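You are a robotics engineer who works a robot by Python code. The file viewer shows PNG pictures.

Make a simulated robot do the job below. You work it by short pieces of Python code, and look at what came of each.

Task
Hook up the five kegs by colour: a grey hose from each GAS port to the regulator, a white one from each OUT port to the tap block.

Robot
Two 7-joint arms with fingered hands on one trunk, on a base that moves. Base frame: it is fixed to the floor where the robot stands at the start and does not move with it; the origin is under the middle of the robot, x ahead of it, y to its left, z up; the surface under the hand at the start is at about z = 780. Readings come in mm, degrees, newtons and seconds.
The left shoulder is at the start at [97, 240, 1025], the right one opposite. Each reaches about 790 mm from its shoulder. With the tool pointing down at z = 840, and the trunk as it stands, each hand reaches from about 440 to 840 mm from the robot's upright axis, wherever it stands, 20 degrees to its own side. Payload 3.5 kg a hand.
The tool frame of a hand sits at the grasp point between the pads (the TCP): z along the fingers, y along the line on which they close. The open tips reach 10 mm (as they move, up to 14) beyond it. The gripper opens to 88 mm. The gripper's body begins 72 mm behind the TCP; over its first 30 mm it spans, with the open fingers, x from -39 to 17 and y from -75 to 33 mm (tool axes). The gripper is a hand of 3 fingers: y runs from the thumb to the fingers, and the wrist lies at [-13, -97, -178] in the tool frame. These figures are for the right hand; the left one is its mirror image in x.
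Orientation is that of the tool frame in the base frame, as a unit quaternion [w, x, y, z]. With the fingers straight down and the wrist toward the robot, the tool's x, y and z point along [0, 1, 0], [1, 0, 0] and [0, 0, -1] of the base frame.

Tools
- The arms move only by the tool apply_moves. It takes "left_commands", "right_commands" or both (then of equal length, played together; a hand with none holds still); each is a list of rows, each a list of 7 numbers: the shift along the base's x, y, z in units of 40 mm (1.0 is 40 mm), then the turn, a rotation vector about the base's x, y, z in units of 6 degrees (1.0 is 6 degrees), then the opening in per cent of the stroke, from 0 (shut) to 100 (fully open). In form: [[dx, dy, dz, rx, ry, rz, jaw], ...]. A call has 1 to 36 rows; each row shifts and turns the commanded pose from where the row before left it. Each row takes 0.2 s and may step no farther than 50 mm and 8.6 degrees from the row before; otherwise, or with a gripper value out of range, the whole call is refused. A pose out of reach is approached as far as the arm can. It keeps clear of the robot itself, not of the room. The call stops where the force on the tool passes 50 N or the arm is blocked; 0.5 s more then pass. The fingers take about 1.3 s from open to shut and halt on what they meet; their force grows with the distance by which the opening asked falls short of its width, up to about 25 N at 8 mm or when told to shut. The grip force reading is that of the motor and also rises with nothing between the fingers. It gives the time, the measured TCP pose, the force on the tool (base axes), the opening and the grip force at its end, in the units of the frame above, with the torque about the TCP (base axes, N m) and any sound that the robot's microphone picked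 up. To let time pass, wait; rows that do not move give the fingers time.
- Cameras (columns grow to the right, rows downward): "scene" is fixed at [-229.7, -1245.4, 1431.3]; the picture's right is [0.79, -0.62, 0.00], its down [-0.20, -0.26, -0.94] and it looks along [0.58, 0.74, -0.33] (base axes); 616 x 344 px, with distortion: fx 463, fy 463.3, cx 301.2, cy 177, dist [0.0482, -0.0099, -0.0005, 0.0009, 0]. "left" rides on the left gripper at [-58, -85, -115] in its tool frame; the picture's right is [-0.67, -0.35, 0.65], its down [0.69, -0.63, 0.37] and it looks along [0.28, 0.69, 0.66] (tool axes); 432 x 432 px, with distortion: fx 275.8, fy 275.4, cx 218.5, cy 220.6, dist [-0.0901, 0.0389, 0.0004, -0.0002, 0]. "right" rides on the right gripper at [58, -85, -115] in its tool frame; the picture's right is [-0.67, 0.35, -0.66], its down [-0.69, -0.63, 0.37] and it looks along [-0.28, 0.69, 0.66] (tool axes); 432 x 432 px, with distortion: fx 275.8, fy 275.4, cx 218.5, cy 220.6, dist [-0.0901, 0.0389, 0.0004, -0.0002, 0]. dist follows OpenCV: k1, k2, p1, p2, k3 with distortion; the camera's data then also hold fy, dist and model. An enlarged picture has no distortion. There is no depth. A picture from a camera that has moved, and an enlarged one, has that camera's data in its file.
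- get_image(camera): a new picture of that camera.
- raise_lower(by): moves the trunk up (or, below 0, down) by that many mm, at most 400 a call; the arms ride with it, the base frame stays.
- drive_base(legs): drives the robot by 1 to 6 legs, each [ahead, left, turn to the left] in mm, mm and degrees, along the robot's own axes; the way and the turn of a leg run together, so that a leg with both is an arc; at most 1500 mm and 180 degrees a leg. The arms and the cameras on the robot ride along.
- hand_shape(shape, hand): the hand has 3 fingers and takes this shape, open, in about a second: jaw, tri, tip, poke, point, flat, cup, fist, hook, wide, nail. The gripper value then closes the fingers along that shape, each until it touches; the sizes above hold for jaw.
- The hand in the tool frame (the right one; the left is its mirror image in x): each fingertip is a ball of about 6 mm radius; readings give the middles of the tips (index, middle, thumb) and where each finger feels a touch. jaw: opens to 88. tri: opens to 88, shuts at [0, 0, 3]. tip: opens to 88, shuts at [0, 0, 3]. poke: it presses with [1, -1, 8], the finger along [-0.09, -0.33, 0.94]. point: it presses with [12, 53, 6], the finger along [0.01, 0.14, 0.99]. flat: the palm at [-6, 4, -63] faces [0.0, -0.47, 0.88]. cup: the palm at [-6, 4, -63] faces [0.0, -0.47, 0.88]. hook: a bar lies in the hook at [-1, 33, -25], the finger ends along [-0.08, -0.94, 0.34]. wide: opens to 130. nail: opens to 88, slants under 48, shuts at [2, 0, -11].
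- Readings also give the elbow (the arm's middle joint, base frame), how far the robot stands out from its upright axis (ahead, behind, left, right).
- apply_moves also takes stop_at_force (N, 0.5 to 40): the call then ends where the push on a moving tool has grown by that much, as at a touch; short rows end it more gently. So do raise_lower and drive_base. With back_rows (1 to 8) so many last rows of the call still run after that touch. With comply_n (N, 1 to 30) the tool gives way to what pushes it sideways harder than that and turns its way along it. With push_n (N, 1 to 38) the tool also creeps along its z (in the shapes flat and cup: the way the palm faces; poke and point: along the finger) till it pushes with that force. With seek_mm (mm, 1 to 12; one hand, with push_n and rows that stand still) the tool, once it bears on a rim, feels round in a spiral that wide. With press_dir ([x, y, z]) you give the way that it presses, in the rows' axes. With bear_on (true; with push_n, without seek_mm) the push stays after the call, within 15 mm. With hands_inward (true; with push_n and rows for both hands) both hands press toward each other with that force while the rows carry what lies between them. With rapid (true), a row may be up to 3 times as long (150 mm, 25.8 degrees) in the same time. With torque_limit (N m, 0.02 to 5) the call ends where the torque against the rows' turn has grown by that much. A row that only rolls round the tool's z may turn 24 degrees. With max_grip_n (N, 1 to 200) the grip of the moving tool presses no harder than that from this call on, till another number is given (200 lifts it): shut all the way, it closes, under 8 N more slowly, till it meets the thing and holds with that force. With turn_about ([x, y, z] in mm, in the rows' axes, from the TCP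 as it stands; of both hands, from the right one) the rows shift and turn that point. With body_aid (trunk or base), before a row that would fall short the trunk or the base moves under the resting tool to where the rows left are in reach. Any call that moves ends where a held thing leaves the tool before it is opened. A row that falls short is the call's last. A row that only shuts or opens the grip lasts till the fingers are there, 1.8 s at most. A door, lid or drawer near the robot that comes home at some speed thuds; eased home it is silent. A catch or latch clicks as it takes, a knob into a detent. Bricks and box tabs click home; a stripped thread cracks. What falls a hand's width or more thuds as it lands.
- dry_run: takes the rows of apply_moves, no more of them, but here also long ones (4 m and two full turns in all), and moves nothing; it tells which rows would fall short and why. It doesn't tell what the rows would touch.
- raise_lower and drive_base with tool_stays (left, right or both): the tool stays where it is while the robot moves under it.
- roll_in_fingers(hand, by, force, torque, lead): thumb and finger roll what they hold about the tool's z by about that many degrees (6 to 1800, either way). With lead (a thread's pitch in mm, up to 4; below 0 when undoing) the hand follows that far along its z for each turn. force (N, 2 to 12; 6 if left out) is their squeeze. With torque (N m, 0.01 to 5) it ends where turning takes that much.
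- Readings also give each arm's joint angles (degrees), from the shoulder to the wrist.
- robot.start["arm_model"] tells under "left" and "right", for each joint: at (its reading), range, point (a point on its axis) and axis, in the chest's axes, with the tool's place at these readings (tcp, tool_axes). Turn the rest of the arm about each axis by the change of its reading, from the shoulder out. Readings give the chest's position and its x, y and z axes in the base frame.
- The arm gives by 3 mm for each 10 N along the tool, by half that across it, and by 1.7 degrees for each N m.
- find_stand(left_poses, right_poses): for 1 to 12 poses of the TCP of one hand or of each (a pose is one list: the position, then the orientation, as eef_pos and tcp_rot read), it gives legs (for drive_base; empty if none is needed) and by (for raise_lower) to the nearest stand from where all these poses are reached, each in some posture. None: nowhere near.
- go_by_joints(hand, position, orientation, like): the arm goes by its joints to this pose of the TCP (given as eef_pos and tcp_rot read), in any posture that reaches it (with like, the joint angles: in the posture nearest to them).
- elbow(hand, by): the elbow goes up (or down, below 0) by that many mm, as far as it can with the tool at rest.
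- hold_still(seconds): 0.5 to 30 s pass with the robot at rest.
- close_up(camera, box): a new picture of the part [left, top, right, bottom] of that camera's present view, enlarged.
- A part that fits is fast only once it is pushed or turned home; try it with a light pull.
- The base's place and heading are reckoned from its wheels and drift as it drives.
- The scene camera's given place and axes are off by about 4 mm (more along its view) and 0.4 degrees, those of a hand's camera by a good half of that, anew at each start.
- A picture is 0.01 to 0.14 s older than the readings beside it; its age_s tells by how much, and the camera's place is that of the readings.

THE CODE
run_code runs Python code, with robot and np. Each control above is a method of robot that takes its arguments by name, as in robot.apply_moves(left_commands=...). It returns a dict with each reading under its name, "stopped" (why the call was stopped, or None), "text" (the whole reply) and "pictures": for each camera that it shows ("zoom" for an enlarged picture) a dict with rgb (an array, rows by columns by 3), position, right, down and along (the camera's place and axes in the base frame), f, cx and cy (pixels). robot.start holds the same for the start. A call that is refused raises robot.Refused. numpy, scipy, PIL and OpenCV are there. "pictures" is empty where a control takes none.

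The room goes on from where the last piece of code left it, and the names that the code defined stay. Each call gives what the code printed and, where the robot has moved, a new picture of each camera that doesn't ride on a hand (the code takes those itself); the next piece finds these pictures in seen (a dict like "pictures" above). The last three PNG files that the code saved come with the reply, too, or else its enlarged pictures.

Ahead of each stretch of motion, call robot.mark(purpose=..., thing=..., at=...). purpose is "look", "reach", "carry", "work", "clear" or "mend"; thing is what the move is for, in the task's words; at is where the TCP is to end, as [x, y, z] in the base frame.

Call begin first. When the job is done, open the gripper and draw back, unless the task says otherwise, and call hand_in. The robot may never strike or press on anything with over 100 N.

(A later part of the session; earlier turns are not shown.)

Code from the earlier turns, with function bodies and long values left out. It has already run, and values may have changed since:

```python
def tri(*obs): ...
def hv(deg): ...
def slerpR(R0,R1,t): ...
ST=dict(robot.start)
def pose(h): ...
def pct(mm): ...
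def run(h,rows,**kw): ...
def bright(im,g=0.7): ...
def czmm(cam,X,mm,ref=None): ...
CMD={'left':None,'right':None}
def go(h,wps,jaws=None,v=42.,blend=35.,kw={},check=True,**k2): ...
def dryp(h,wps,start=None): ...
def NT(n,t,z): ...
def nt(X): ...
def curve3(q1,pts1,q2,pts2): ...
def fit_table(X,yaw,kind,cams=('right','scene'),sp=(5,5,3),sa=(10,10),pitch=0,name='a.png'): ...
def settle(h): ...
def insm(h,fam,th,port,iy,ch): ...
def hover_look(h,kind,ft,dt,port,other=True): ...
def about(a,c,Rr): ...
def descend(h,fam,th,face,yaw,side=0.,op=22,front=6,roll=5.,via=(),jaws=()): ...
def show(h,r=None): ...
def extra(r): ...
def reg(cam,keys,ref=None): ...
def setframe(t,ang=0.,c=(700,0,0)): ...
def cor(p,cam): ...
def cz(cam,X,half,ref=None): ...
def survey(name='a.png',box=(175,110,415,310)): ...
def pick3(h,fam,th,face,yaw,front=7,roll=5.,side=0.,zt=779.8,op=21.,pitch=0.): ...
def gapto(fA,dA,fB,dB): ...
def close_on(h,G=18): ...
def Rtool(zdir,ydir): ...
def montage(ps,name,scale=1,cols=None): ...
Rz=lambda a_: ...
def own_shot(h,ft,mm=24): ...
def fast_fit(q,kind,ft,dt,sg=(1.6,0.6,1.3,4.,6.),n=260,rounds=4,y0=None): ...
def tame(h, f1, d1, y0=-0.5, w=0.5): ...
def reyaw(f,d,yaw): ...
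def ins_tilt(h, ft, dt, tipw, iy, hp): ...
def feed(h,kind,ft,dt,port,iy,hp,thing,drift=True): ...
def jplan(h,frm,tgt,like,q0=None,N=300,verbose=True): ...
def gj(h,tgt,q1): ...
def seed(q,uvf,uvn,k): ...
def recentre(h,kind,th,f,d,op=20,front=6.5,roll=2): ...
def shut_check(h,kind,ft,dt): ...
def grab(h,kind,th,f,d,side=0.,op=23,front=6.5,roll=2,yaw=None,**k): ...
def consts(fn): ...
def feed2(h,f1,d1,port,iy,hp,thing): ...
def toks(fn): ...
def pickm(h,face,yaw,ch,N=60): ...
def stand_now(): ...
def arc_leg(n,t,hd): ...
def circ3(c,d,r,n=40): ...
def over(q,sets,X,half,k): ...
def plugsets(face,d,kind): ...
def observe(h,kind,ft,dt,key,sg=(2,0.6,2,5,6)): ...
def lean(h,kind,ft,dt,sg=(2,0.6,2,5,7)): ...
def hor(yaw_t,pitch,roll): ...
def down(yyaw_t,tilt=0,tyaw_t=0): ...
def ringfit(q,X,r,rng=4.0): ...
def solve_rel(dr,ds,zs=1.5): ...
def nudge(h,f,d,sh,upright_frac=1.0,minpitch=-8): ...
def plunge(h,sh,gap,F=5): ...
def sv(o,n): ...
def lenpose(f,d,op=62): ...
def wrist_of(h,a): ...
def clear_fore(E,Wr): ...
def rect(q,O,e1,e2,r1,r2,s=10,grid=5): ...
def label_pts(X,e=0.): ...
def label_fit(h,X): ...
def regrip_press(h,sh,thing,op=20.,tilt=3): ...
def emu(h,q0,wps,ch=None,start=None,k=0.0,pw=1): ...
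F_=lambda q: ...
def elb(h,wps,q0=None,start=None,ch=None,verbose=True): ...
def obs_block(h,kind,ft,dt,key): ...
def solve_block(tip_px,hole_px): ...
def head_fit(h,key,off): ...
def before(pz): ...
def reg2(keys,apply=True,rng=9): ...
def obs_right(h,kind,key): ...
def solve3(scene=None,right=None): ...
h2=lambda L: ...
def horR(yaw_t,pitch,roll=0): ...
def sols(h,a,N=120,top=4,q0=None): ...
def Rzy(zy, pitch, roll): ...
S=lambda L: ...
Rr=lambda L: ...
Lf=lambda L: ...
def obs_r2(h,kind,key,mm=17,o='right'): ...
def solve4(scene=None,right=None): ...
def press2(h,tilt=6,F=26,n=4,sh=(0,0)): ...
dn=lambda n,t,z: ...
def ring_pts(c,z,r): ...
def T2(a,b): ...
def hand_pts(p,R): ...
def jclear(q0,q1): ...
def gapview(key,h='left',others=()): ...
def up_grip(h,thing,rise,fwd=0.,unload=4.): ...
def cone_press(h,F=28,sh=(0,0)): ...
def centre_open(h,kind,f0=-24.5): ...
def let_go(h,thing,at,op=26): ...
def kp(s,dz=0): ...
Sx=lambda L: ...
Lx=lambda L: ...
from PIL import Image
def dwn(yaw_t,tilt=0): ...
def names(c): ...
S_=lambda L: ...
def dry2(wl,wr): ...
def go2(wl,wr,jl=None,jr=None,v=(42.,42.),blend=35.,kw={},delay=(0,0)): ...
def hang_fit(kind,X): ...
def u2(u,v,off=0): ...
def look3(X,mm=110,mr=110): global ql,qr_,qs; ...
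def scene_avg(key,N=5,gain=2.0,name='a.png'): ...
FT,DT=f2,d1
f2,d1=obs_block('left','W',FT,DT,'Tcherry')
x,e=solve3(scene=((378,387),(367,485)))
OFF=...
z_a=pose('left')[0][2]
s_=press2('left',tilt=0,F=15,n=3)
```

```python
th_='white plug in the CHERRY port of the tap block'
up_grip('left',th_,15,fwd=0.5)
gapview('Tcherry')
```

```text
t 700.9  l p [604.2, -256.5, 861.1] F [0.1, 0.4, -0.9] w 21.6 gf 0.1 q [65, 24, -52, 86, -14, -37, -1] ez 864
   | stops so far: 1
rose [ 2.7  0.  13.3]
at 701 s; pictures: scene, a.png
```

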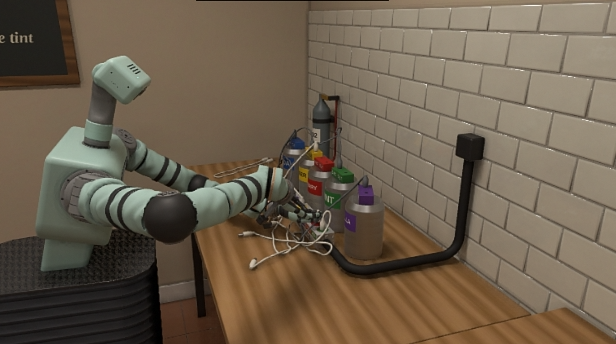

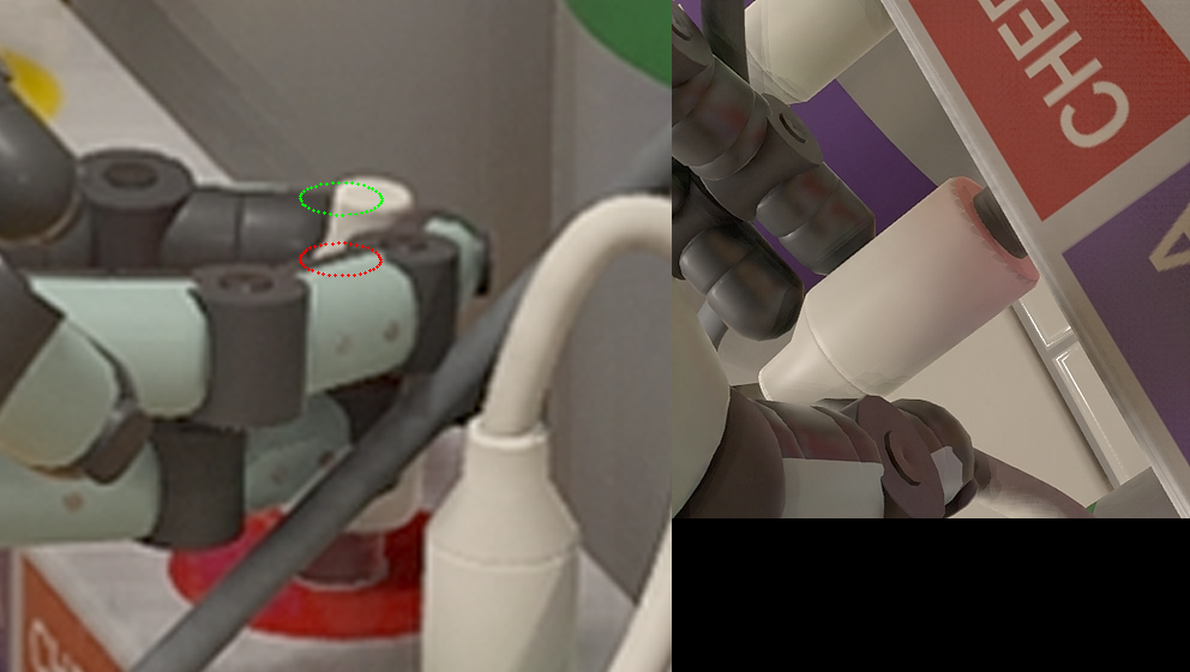

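```python
run('left',[[0,0,0.04,0,0,0,pct(18)]]); CMD['left']=None
s_=cone_press('left',F=28); print(s_)
gapview('Tcherry')
```

```text
t 701.8  l p [602.9, -257.3, 862.8] F [0.3, -0.3, 0.0] w 18.4 gf 0.1 q [66, 24, -52, 86, -13, -37, -1] ez 866
   | left_touch: [[-3.5, 7.6, 1.9], -, [-2.2, -5.5, 0.9]]
   | stops so far: 1
t 703.3  l p [602.4, -257.8, 862.8] F [-1.9, 1.0, -1.1] w 3.0 gf 22.1 q [65, 24, -52, 86, -13, -37, -1] ez 869
   | left_touch: [[-7.2, 6.8, 4.6], [8.2, 5.2, 2.9], [-0.5, -7.6, 3.1]]
   | stops so far: 1
t 705.2  l p [601.4, -257.4, 851.9] F [-0.4, 0.2, 23.2] w 1.5 gf 25.0 q [64, 22, -51, 84, -18, -34, 0] ez 858
   | left_touch: [[-3.5, 7.9, 4.3], [10.9, 7.1, 4.1], [6.4, -5.8, 1.7]]
   | stops so far: 1
False
at 705 s; pictures: scene, a.png
```

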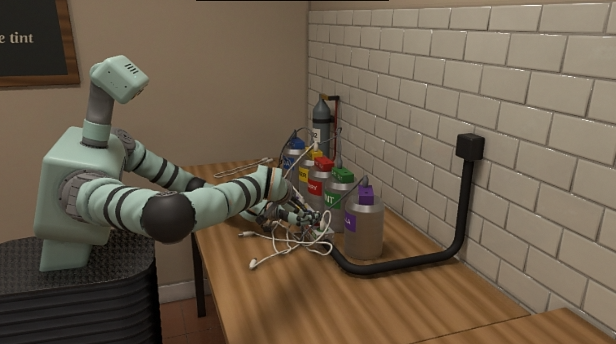

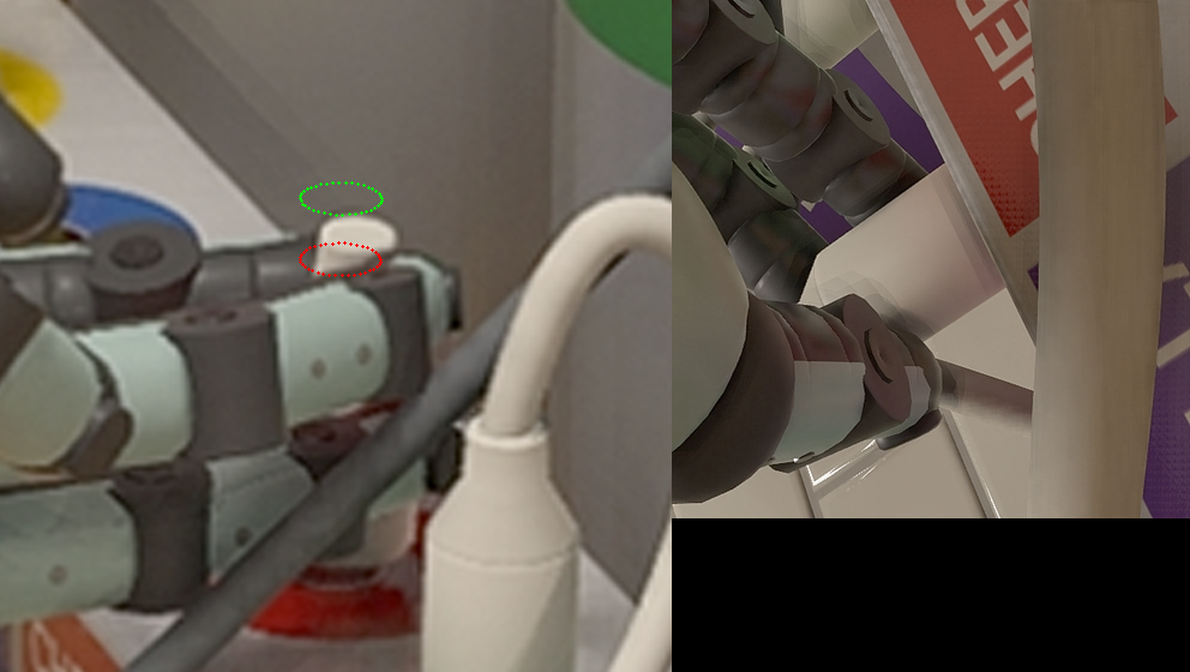

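```python
b_=-hv(-18)*1.2/3/40
r=run('left',[[b_[0],b_[1],-0.02,0,0,0,0]]*3+[[0,0,0,0,0,0,0]]*3,push_n=30,press_dir=[0,0,-1],max_grip_n=25); CMD['left']=None
print('snap' in r['text'])
gapview('Tcherry')
```

```text
t 706.6  l p [600.7, -256.5, 849.4] F [0.7, -2.1, 29.6] w 1.4 gf 24.9 q [64, 22, -51, 84, -17, -34, -1] ez 858
   | left_touch: [[-4.3, 7.8, 3.6], [11.1, 8.1, 3.2], [8.4, -5.9, 2.0]]
   | stops so far: 1
False
at 707 s; pictures: scene, a.png
```

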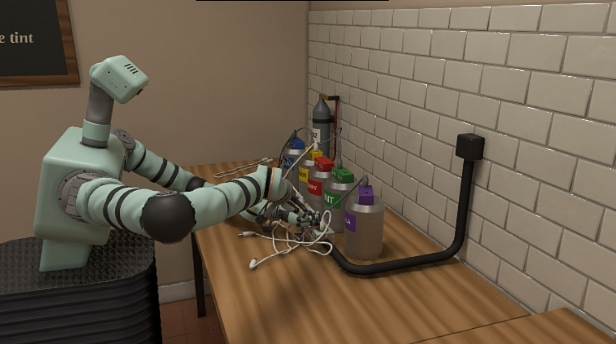

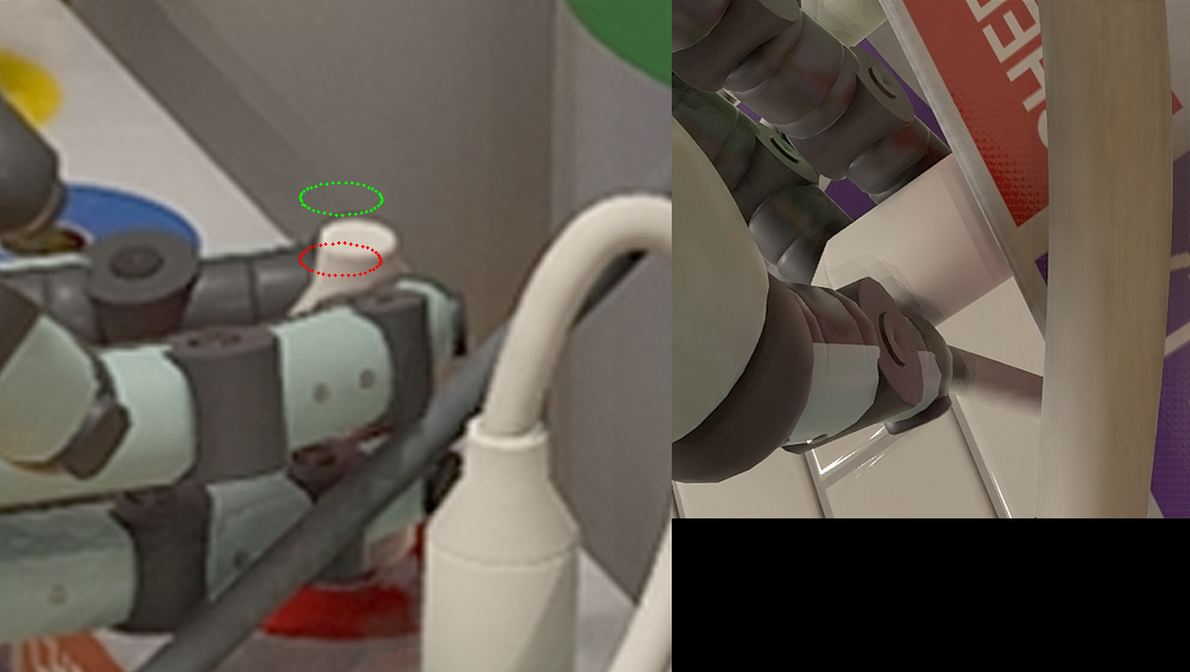

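```python
print(ST['left_force'],ST['left_ft_torque'],ST['left_fingertips'])
print(r['text'][:1500])
pL,RL_=pose('left'); print('pitch',np.degrees(np.arcsin(-RL_[2,2])),'cam',nt(pL+RL_@np.array([-58,-85,-115.])).round(1))
look3(NT(600,0,830),90,90)
```

```text
[0.7, -2.1, 29.6] [0.24, 0.34, 0.1] [[-5.3, 9.6, 3.8], [11.8, 10.8, 4.2], [8.9, -8.5, 2.1]]
t: 706.6
left_eef_pos: [600.7, -256.5, 849.4]
left_tcp_rot: [0.13, 0.73, -0.094, 0.665]
left_force: [0.7, -2.1, 29.6]
left_mean force: [1.03, -0.82, 29.99]
left_ft_torque: [0.24, 0.34, 0.1]
left_grip_width: 1.4
left_grip_force: 24.9
left_shape: jaw
left_fingertips: [[-5.3, 9.6, 3.8], [11.8, 10.8, 4.2], [8.9, -8.5, 2.1]]
left_touch: [[-4.3, 7.8, 3.6], [11.1, 8.1, 3.2], [8.4, -5.9, 2.0]]
left_joint angles: [64.1, 22.4, -51.3, 84.0, -16.6, -34.4, -0.7]
left_elbow: [412.2, 173.9, 858.3]
right_eef_pos: [464.6, -366.3, 935.4]
right_tcp_rot: [0.379, 0.175, 0.906, -0.07]
right_force: [1.1, 0.2, -0.5]
right_mean force: [-0.1, -0.1, -0.14]
right_ft_torque: [0.01, -0.01, -0.01]
right_grip_width: 23.7
right_grip_force: 0.1
right_shape: jaw
right_fingertips: [[4.8, 17.8, 3.8], [-9.4, 18.2, 2.5], [0.5, -19.0, 3.0]]
right_joint angles: [89.0, 84.8, -69.8, 110.6, 107.8, -33.6, -52.6]
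right_elbow: [47.4, -501.7, 1094.1]
left joints allow a turn about the tool's z of: [150.0, -20.0]
trunk travel left (down, up): [-130.0, 324.0]
robot x, y, heading: [-14.8, 54.9, -22.5]
stands out: [705.0, 256.0, 346.0, 561.0]
chest position: [32.1, 32.1, 1045.1]
chest axes: [[0.8879, -0.3704, -0.2729], [0.3852, 0.9228, 0.0009], [0.2515, -0.1059, 0.9621]]
stops so far: 1
pitch 4.7345762081875895 cam [531.   29.1 795.7]
at 707 s; pictures: a.png, b.png
```

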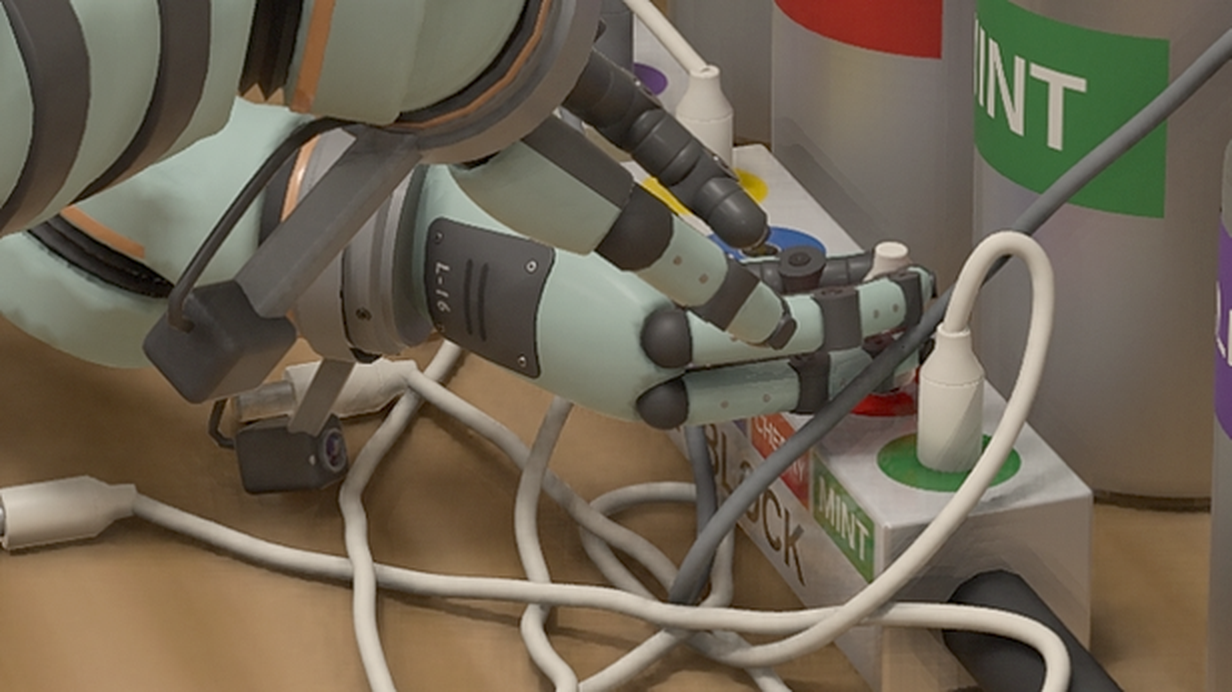

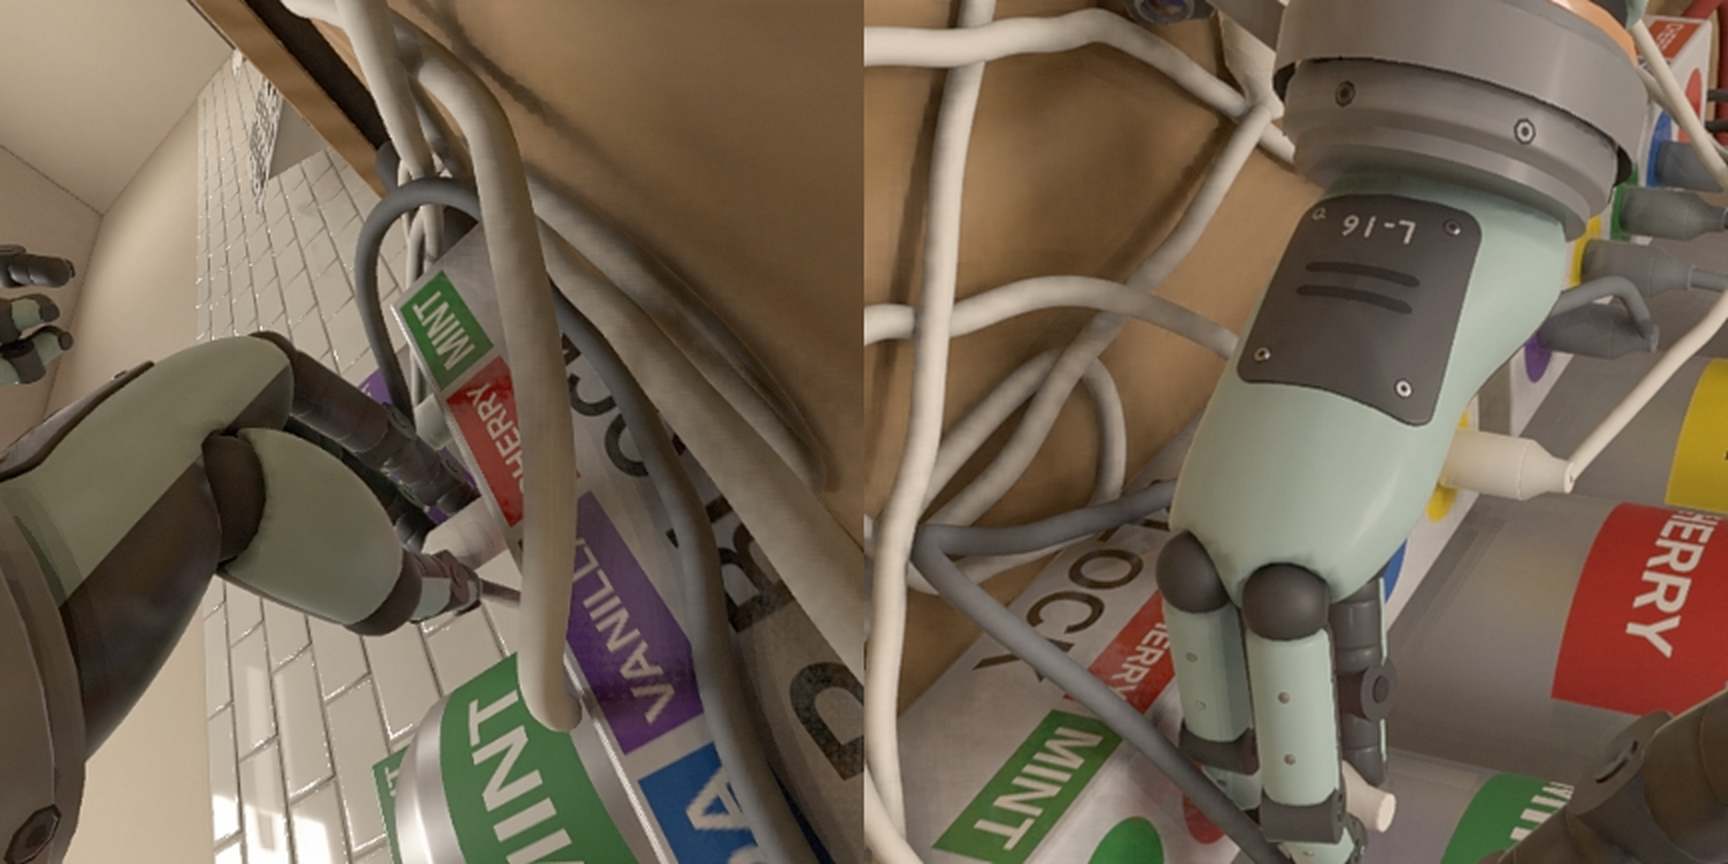

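```python
b_=-hv(-18)*1.0
s_=press2('left',tilt=4,F=31,n=4,sh=(b_[0],b_[1])); print(s_,ST['left_ft_torque'])
gapview('Tcherry')
```

```text
t 708.3  l p [600.9, -256.1, 843.5] F [2.6, -3.1, 30.8] w 1.2 gf 24.3 q [65, 23, -52, 84, -12, -35, -1] ez 861
   | left_touch: [[-3.5, 7.8, 4.1], [11.5, 8.7, 4.1], [12.0, -5.0, 2.0]]
   | heard: snap
   | stops so far: 1
True [-0.12, 0.05, 0.01]
at 708 s; pictures: scene, a.png
```

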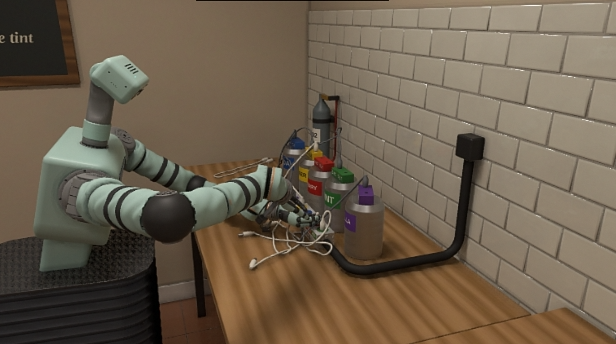

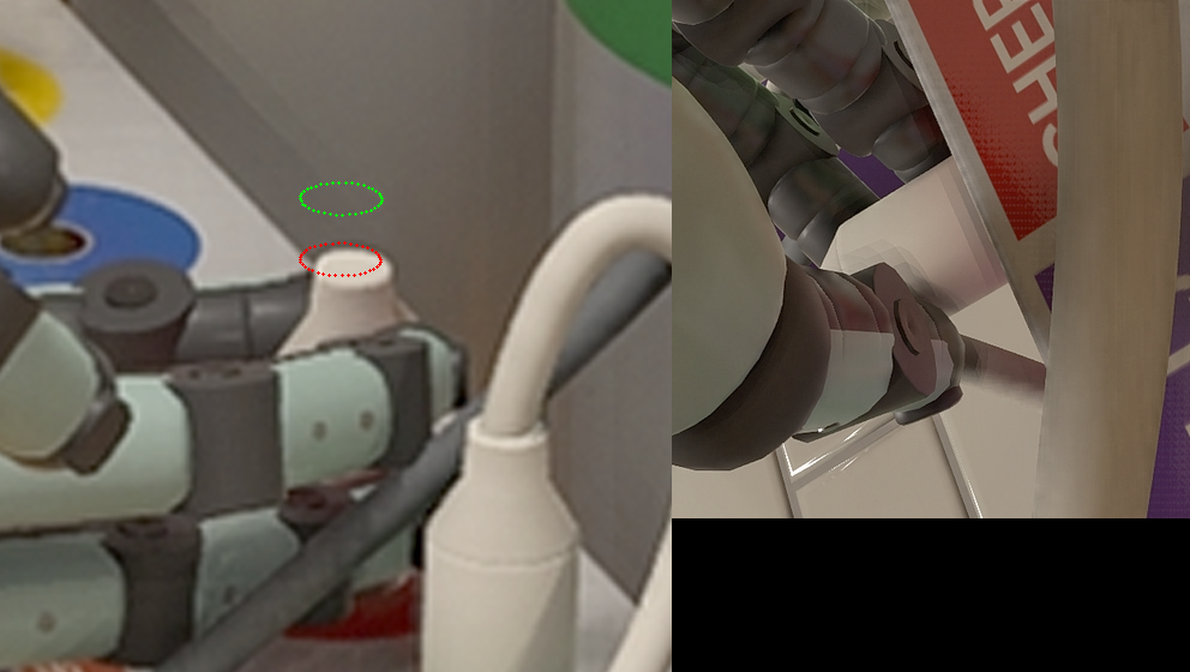

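```python
aL,_,_=pick3('left','B',3,NT(531,83,787.8),177-18.6,front=7,roll=2,op=23)
hov=(aL[0]+[0,0,48],aL[1])
let_go('left',th_,hov[0],op=26)
pL,RL_=pose('left')
wl=[(pL-RL_[:,2]*45+[0,0,8],RL_),(NT(565,-10,890),slerpR(RL_,hov[1],0.45)),hov]
print(elb('left',wl+[aL])); dryp('left',wl+[aL])
```

```text
t 710.0  l p [601.9, -255.8, 846.9] F [0.6, -0.6, -0.6] w 26.8 gf 0.0 q [66, 24, -53, 86, -9, -37, -2] ez 867
   | stops so far: 1
  end [ 72.  43. -46.  80. 121. -85. -22.] elbow [361. 379. 940.] min clear 76 min ez 856 err 0.2 margin 37
  end [ 74.  44. -49.  80. 122. -83. -23.] elbow [363. 381. 947.] min clear 78 min ez 857 err 0.2 margin 37
  end [ 74.  44. -50.  80. 123. -82. -24.] elbow [363. 382. 950.] min clear 78 min ez 858 err 0.2 margin 37
  end [ 74.  45. -51.  80. 123. -81. -24.] elbow [364. 383. 952.] min clear 78 min ez 858 err 0.2 margin 36
76.34343746511274
v 42 13 every row is in reach
left fingertips at the last pose, as now bent (base frame): [[529.0, -112.0, 787.0], [542.0, -117.0, 786.0], [547.0, -77.0, 786.0]]
at 710 s; pictures: scene
```

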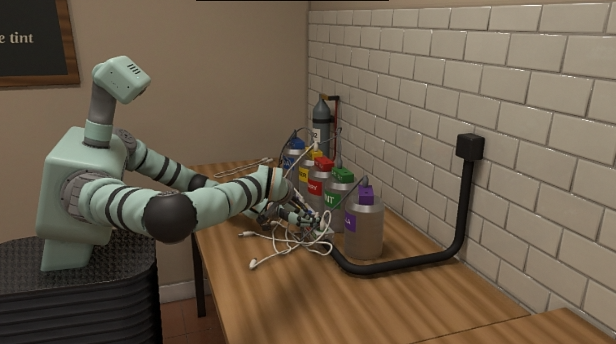

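```python
wl=[(pL-RL_[:,2]*40+[0,0,20],slerpR(RL_,hov[1],0.08)),(NT(570,-10,900),slerpR(RL_,hov[1],0.45)),hov]
print(elb('left',wl,verbose=False))
r=go('left',wl,jaws=[pct(26),pct(24),pct(23)],v=30,blend=25)
look3(NT(570,20,820),110,110)
f_,d_,ims=fit_table(NT(531,83,787.8),177-18.6,'W',cams=('left','right','scene'),name='c.png')
```

```text
95.17538771408817
t 714.1  l p [540.7, -97.1, 838.1] F [-0.4, 0.5, -0.2] w 23.2 gf 0.1 q [80, 48, -52, 83, 127, -84, -19] ez 981
   | stops so far: 1
   err [-0.1 -1.4 -0.8] ang 0.28 rows 18
plug [529.3 -92.9 787.4] nt [531.3  80.8 787.4] yaw 163.2 pitch -4.0 sc 0.37
at 714 s; pictures: scene, a.png, b.png, c.png
```

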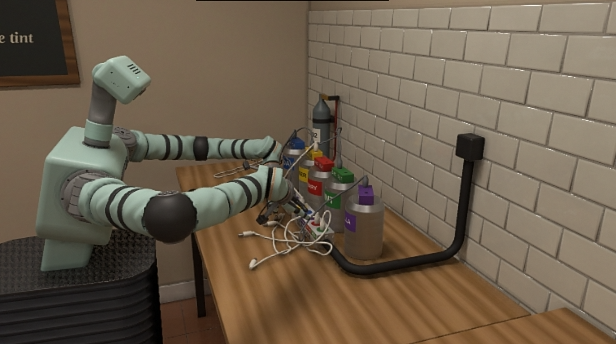

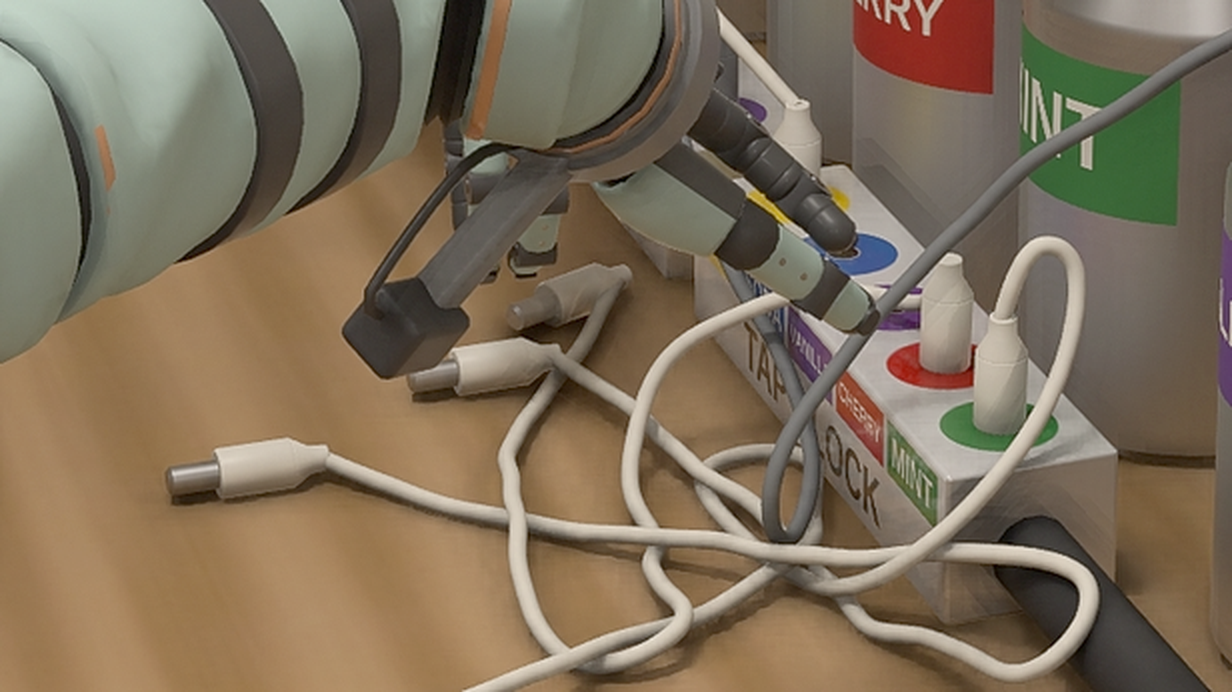

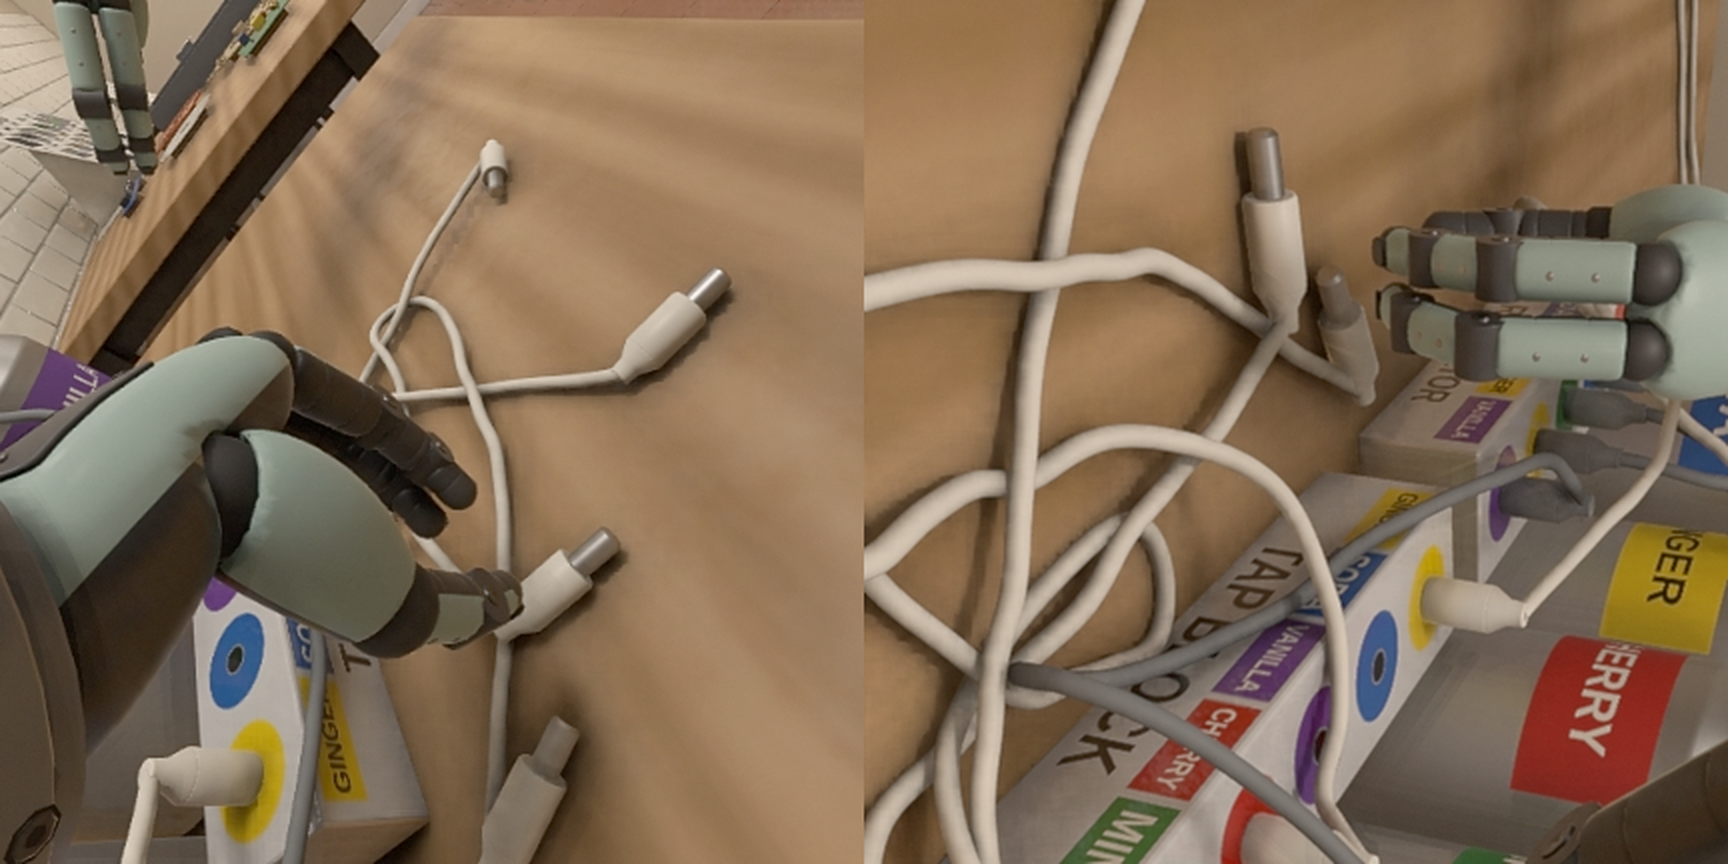

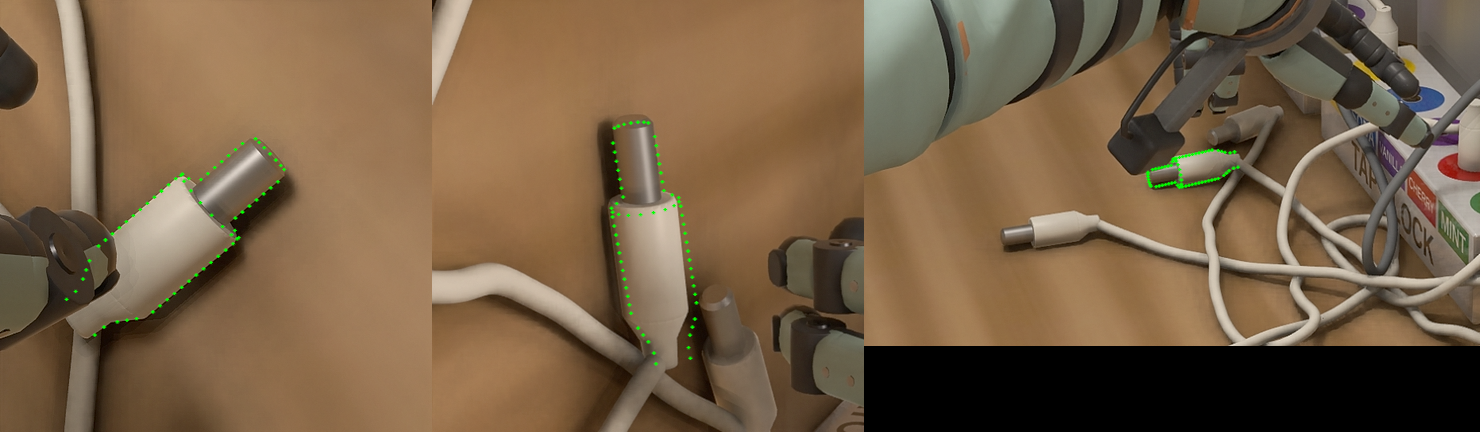

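```python
X=NT(540,-80,792)
qs=czmm('scene',X,70); qr_=czmm('right',X,70); ql=czmm('left',X,70)
Image.fromarray(bright(qs['rgb'])).resize((1232,692),Image.LANCZOS).save('a.png')
Image.fromarray(np.hstack([bright(ql['rgb']),bright(qr_['rgb'])])).resize((1728,864),Image.LANCZOS).save('b.png')
```

```text
at 714 s; pictures: a.png, b.png
```

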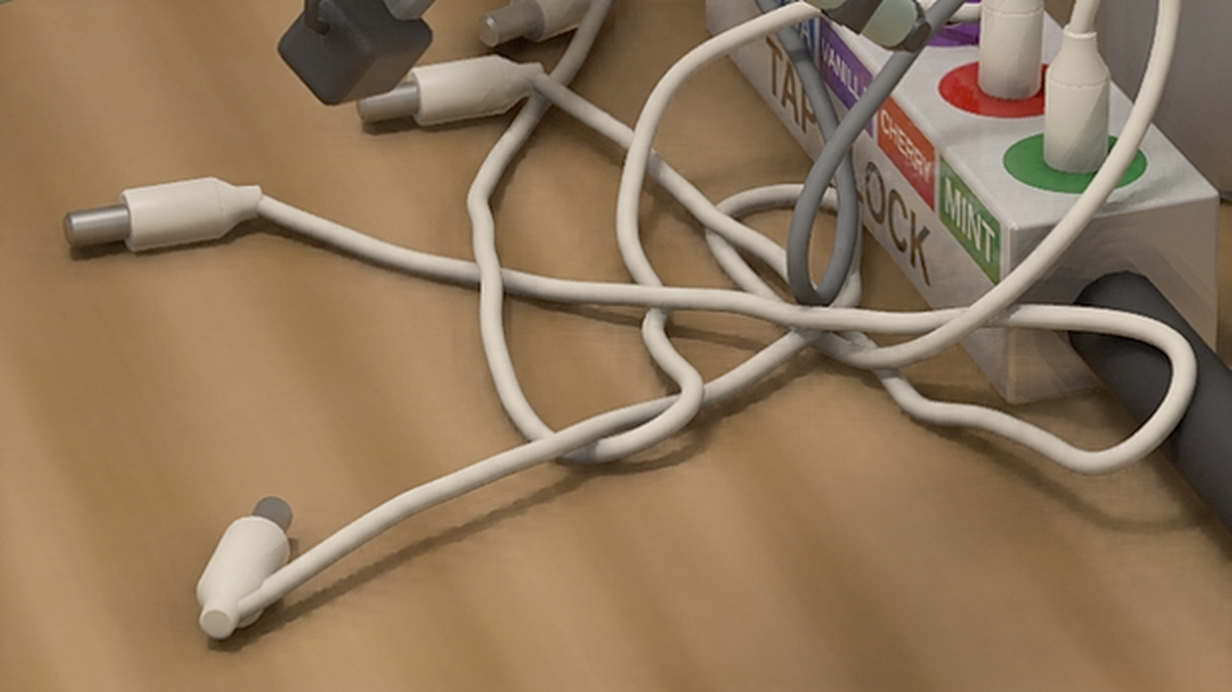

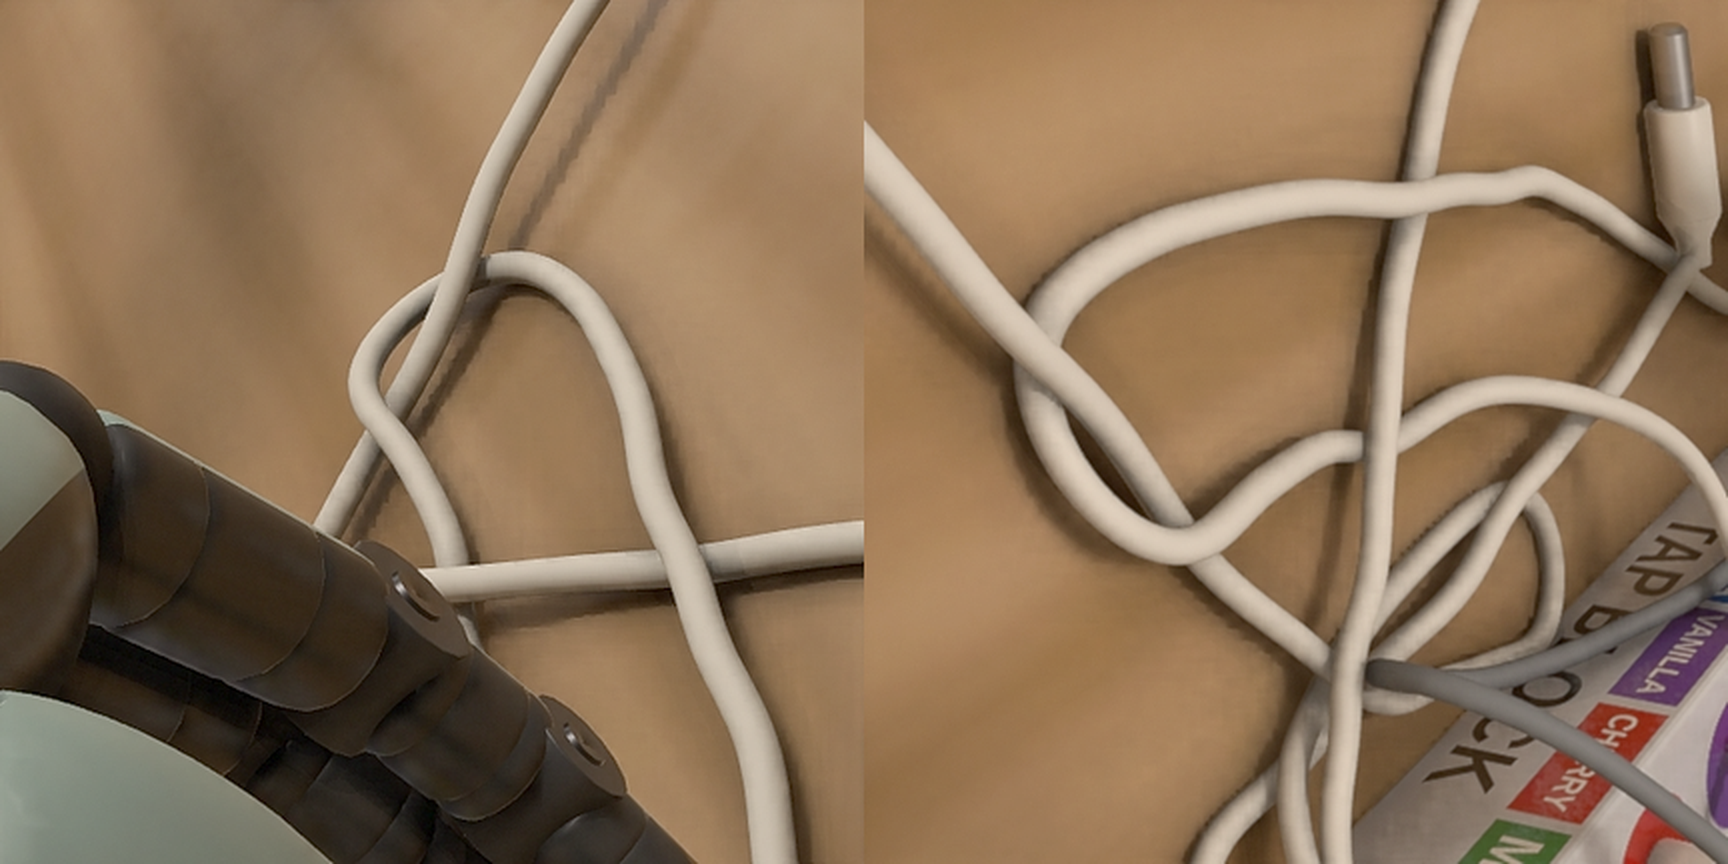

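```python
R_=lambda L:[u2(u,v,864) for u,v in L]
S_=lambda L:[u2(u,v) for u,v in L]
o=curve3(qs,S_([(653,330),(672,358),(692,385),(688,412),(650,436),(600,452)]),qr_,R_([(1350,445),(1320,448),(1270,478),(1225,525),(1185,546),(1140,535),(1080,480),(1040,410),(1032,360)]))
print('W3b',o)
o=curve3(qs,S_([(800,10),(750,32),(690,65),(650,115),(630,180),(630,240),(650,278)]),qr_,R_([(1727,520),(1700,470),(1660,425),(1600,400),(1540,388),(1480,395),(1440,418),(1410,438)]))
print('arc',o)
o=curve3(qs,S_([(800,342),(750,372),(710,392),(620,420),(500,465),(400,505),(300,572)]),qr_,R_([(1330,668),(1270,620),(1210,570),(1160,500),(1100,410),(1030,345),(960,265),(870,140)]))
print('W5a',o)
o=curve3(qs,S_([(500,280),(560,290),(620,295),(700,298),(760,307),(820,318)]),qr_,R_([(1425,130),(1408,240),(1390,340),(1382,420),(1378,540),(1360,630),(1345,720)]))
print('W4b',o)
```

```text
W3b [[array([555., -56., 780.]), array([ 533., -125.,  816.]), array([ 532., -127.,  817.])], [array([567., -36., 760.]), array([ 541., -113.,  802.])], [array([579., -14., 740.]), array([579., -16., 740.]), array([552., -97., 785.])], [array([566., -53., 754.]), array([ 547., -111.,  786.])], [array([ 534., -121.,  787.]), array([ 534., -122.,  787.])], [array([ 520., -124.,  787.])]]
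arc [[], [array([615.,  43., 809.])], [array([588.,  12., 819.])], [array([578.,  16., 804.])], [array([568.,   3., 793.])], [array([564.,  -9., 782.])], [array([571.,  -5., 768.])]]
W5a [[array([584., -88., 788.])], [array([567., -98., 787.])], [array([ 554., -107.,  788.])], [array([ 528., -115.,  789.]), array([ 528., -115.,  789.])], [array([ 493., -132.,  792.])], [], []]
W4b [[array([522., -34., 789.])], [array([534., -46., 790.])], [array([545., -62., 795.])], [array([561., -77., 799.])], [array([571., -93., 802.])], [array([585., -98., 799.])]]
at 714 s; pictures: none, as the robot has not moved
```

```python
X=NT(605,10,825)
qs=czmm('scene',X,50); qr_=czmm('right',X,70)
Image.fromarray(bright(qs['rgb'])).resize((1232,692),Image.LANCZOS).save('a.png')
Image.fromarray(bright(qr_['rgb'])).resize((864,864),Image.LANCZOS).save('b.png')
```

```text
at 714 s; pictures: a.png, b.png
```

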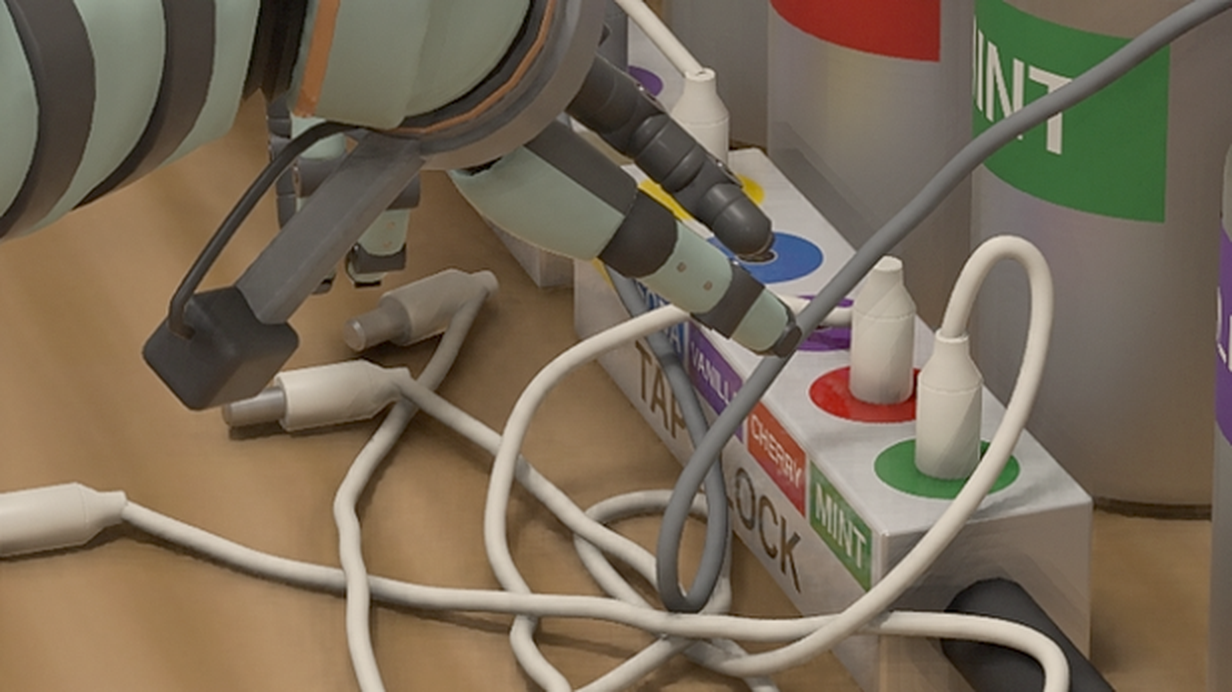

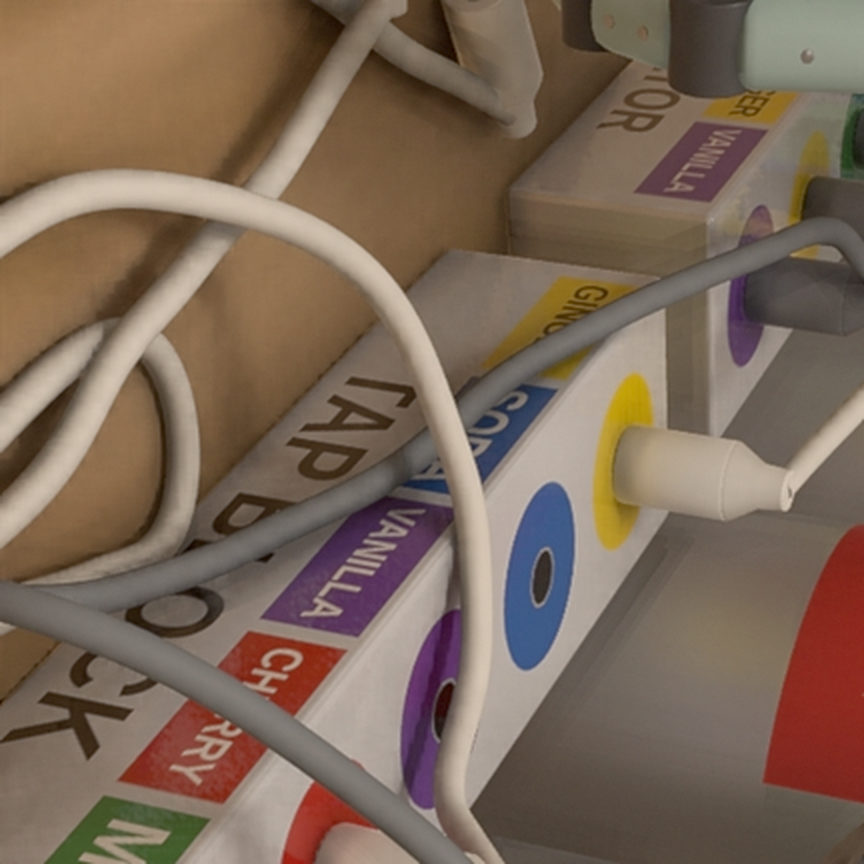

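```python
from scipy.interpolate import splprep,splev
def dens(L,n=40):
    L=np.array(L,float); tck,_=splprep(L.T,s=0,k=min(3,len(L)-1)); return np.array(splev(np.linspace(0,1,n),tck)).T
def curve_pairs(q1,L1,q2,L2,n1=12):
    A=dens(L1,n1); B=dens(L2,160)
    for a in A:
        c=[tri((q1,tuple(a)),(q2,tuple(b))) for b in B]; e=np.array([x[1][0] for x in c])
        loc=[i for i in range(len(e)) if e[i]<1.0 and e[i]<=e[max(i-6,0):i+7].min()]
        seen_=[]
        for i in loc:
            if not seen_ or i-seen_[-1]>6: seen_.append(i)
        print([tuple(int(round(v)) for v in nt(c[i][0])) for i in seen_])
curve_pairs(qs,S_([(682,312),(640,326),(590,348),(545,383),(518,425),(502,475),(496,530),(510,578)]),qr_,S_([(0,228),(60,198),(140,186),(230,203),(310,233),(375,285),(420,360),(455,450),(475,540),(473,650),(455,740),(455,810)]))
```

```text
[(609, -25, 848)]
[(606, -9, 839), (579, -88, 877), (565, -128, 895)]
[(599, -4, 835), (556, -132, 896)]
[(593, 1, 830)]
[(588, 10, 821)]
[(583, 15, 813)]
[(578, 15, 806)]
[(574, 11, 799)]
[(570, 7, 792)]
[(567, 1, 786)]
[(566, -2, 778)]
[(570, -1, 768)]
at 714 s; pictures: none, as the robot has not moved
```

```python
Ra=hov[1]
robot.mark(purpose='mend',thing='slack of the white cherry hose lying over the VANILLA tap port',at=[float(x) for x in NT(590,3,828)])
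wl=[(NT(560,50,856),Ra),(NT(588,3,856),Ra)]
r=go('left',wl,jaws=[pct(28),pct(30)],v=28,blend=20)
X=NT(595,0,828)
qs=czmm('scene',X,50); qr_=czmm('right',X,60); ql=czmm('left',X,60)
Image.fromarray(bright(qs['rgb'])).resize((1232,692),Image.LANCZOS).save('a.png')
Image.fromarray(np.hstack([bright(ql['rgb']),bright(qr_['rgb'])])).resize((1728,864),Image.LANCZOS).save('b.png')
```

```text
t 715.8  l p [557.7, -184.3, 855.0] F [0.2, -0.3, -0.1] w 29.2 gf 0.0 q [91, 31, -53, 59, 127, -87, -22] ez 998
   | stops so far: 1
   err [-0.5  0.4 -1. ] ang 0.40 rows 6
at 716 s; pictures: scene, a.png, b.png
```

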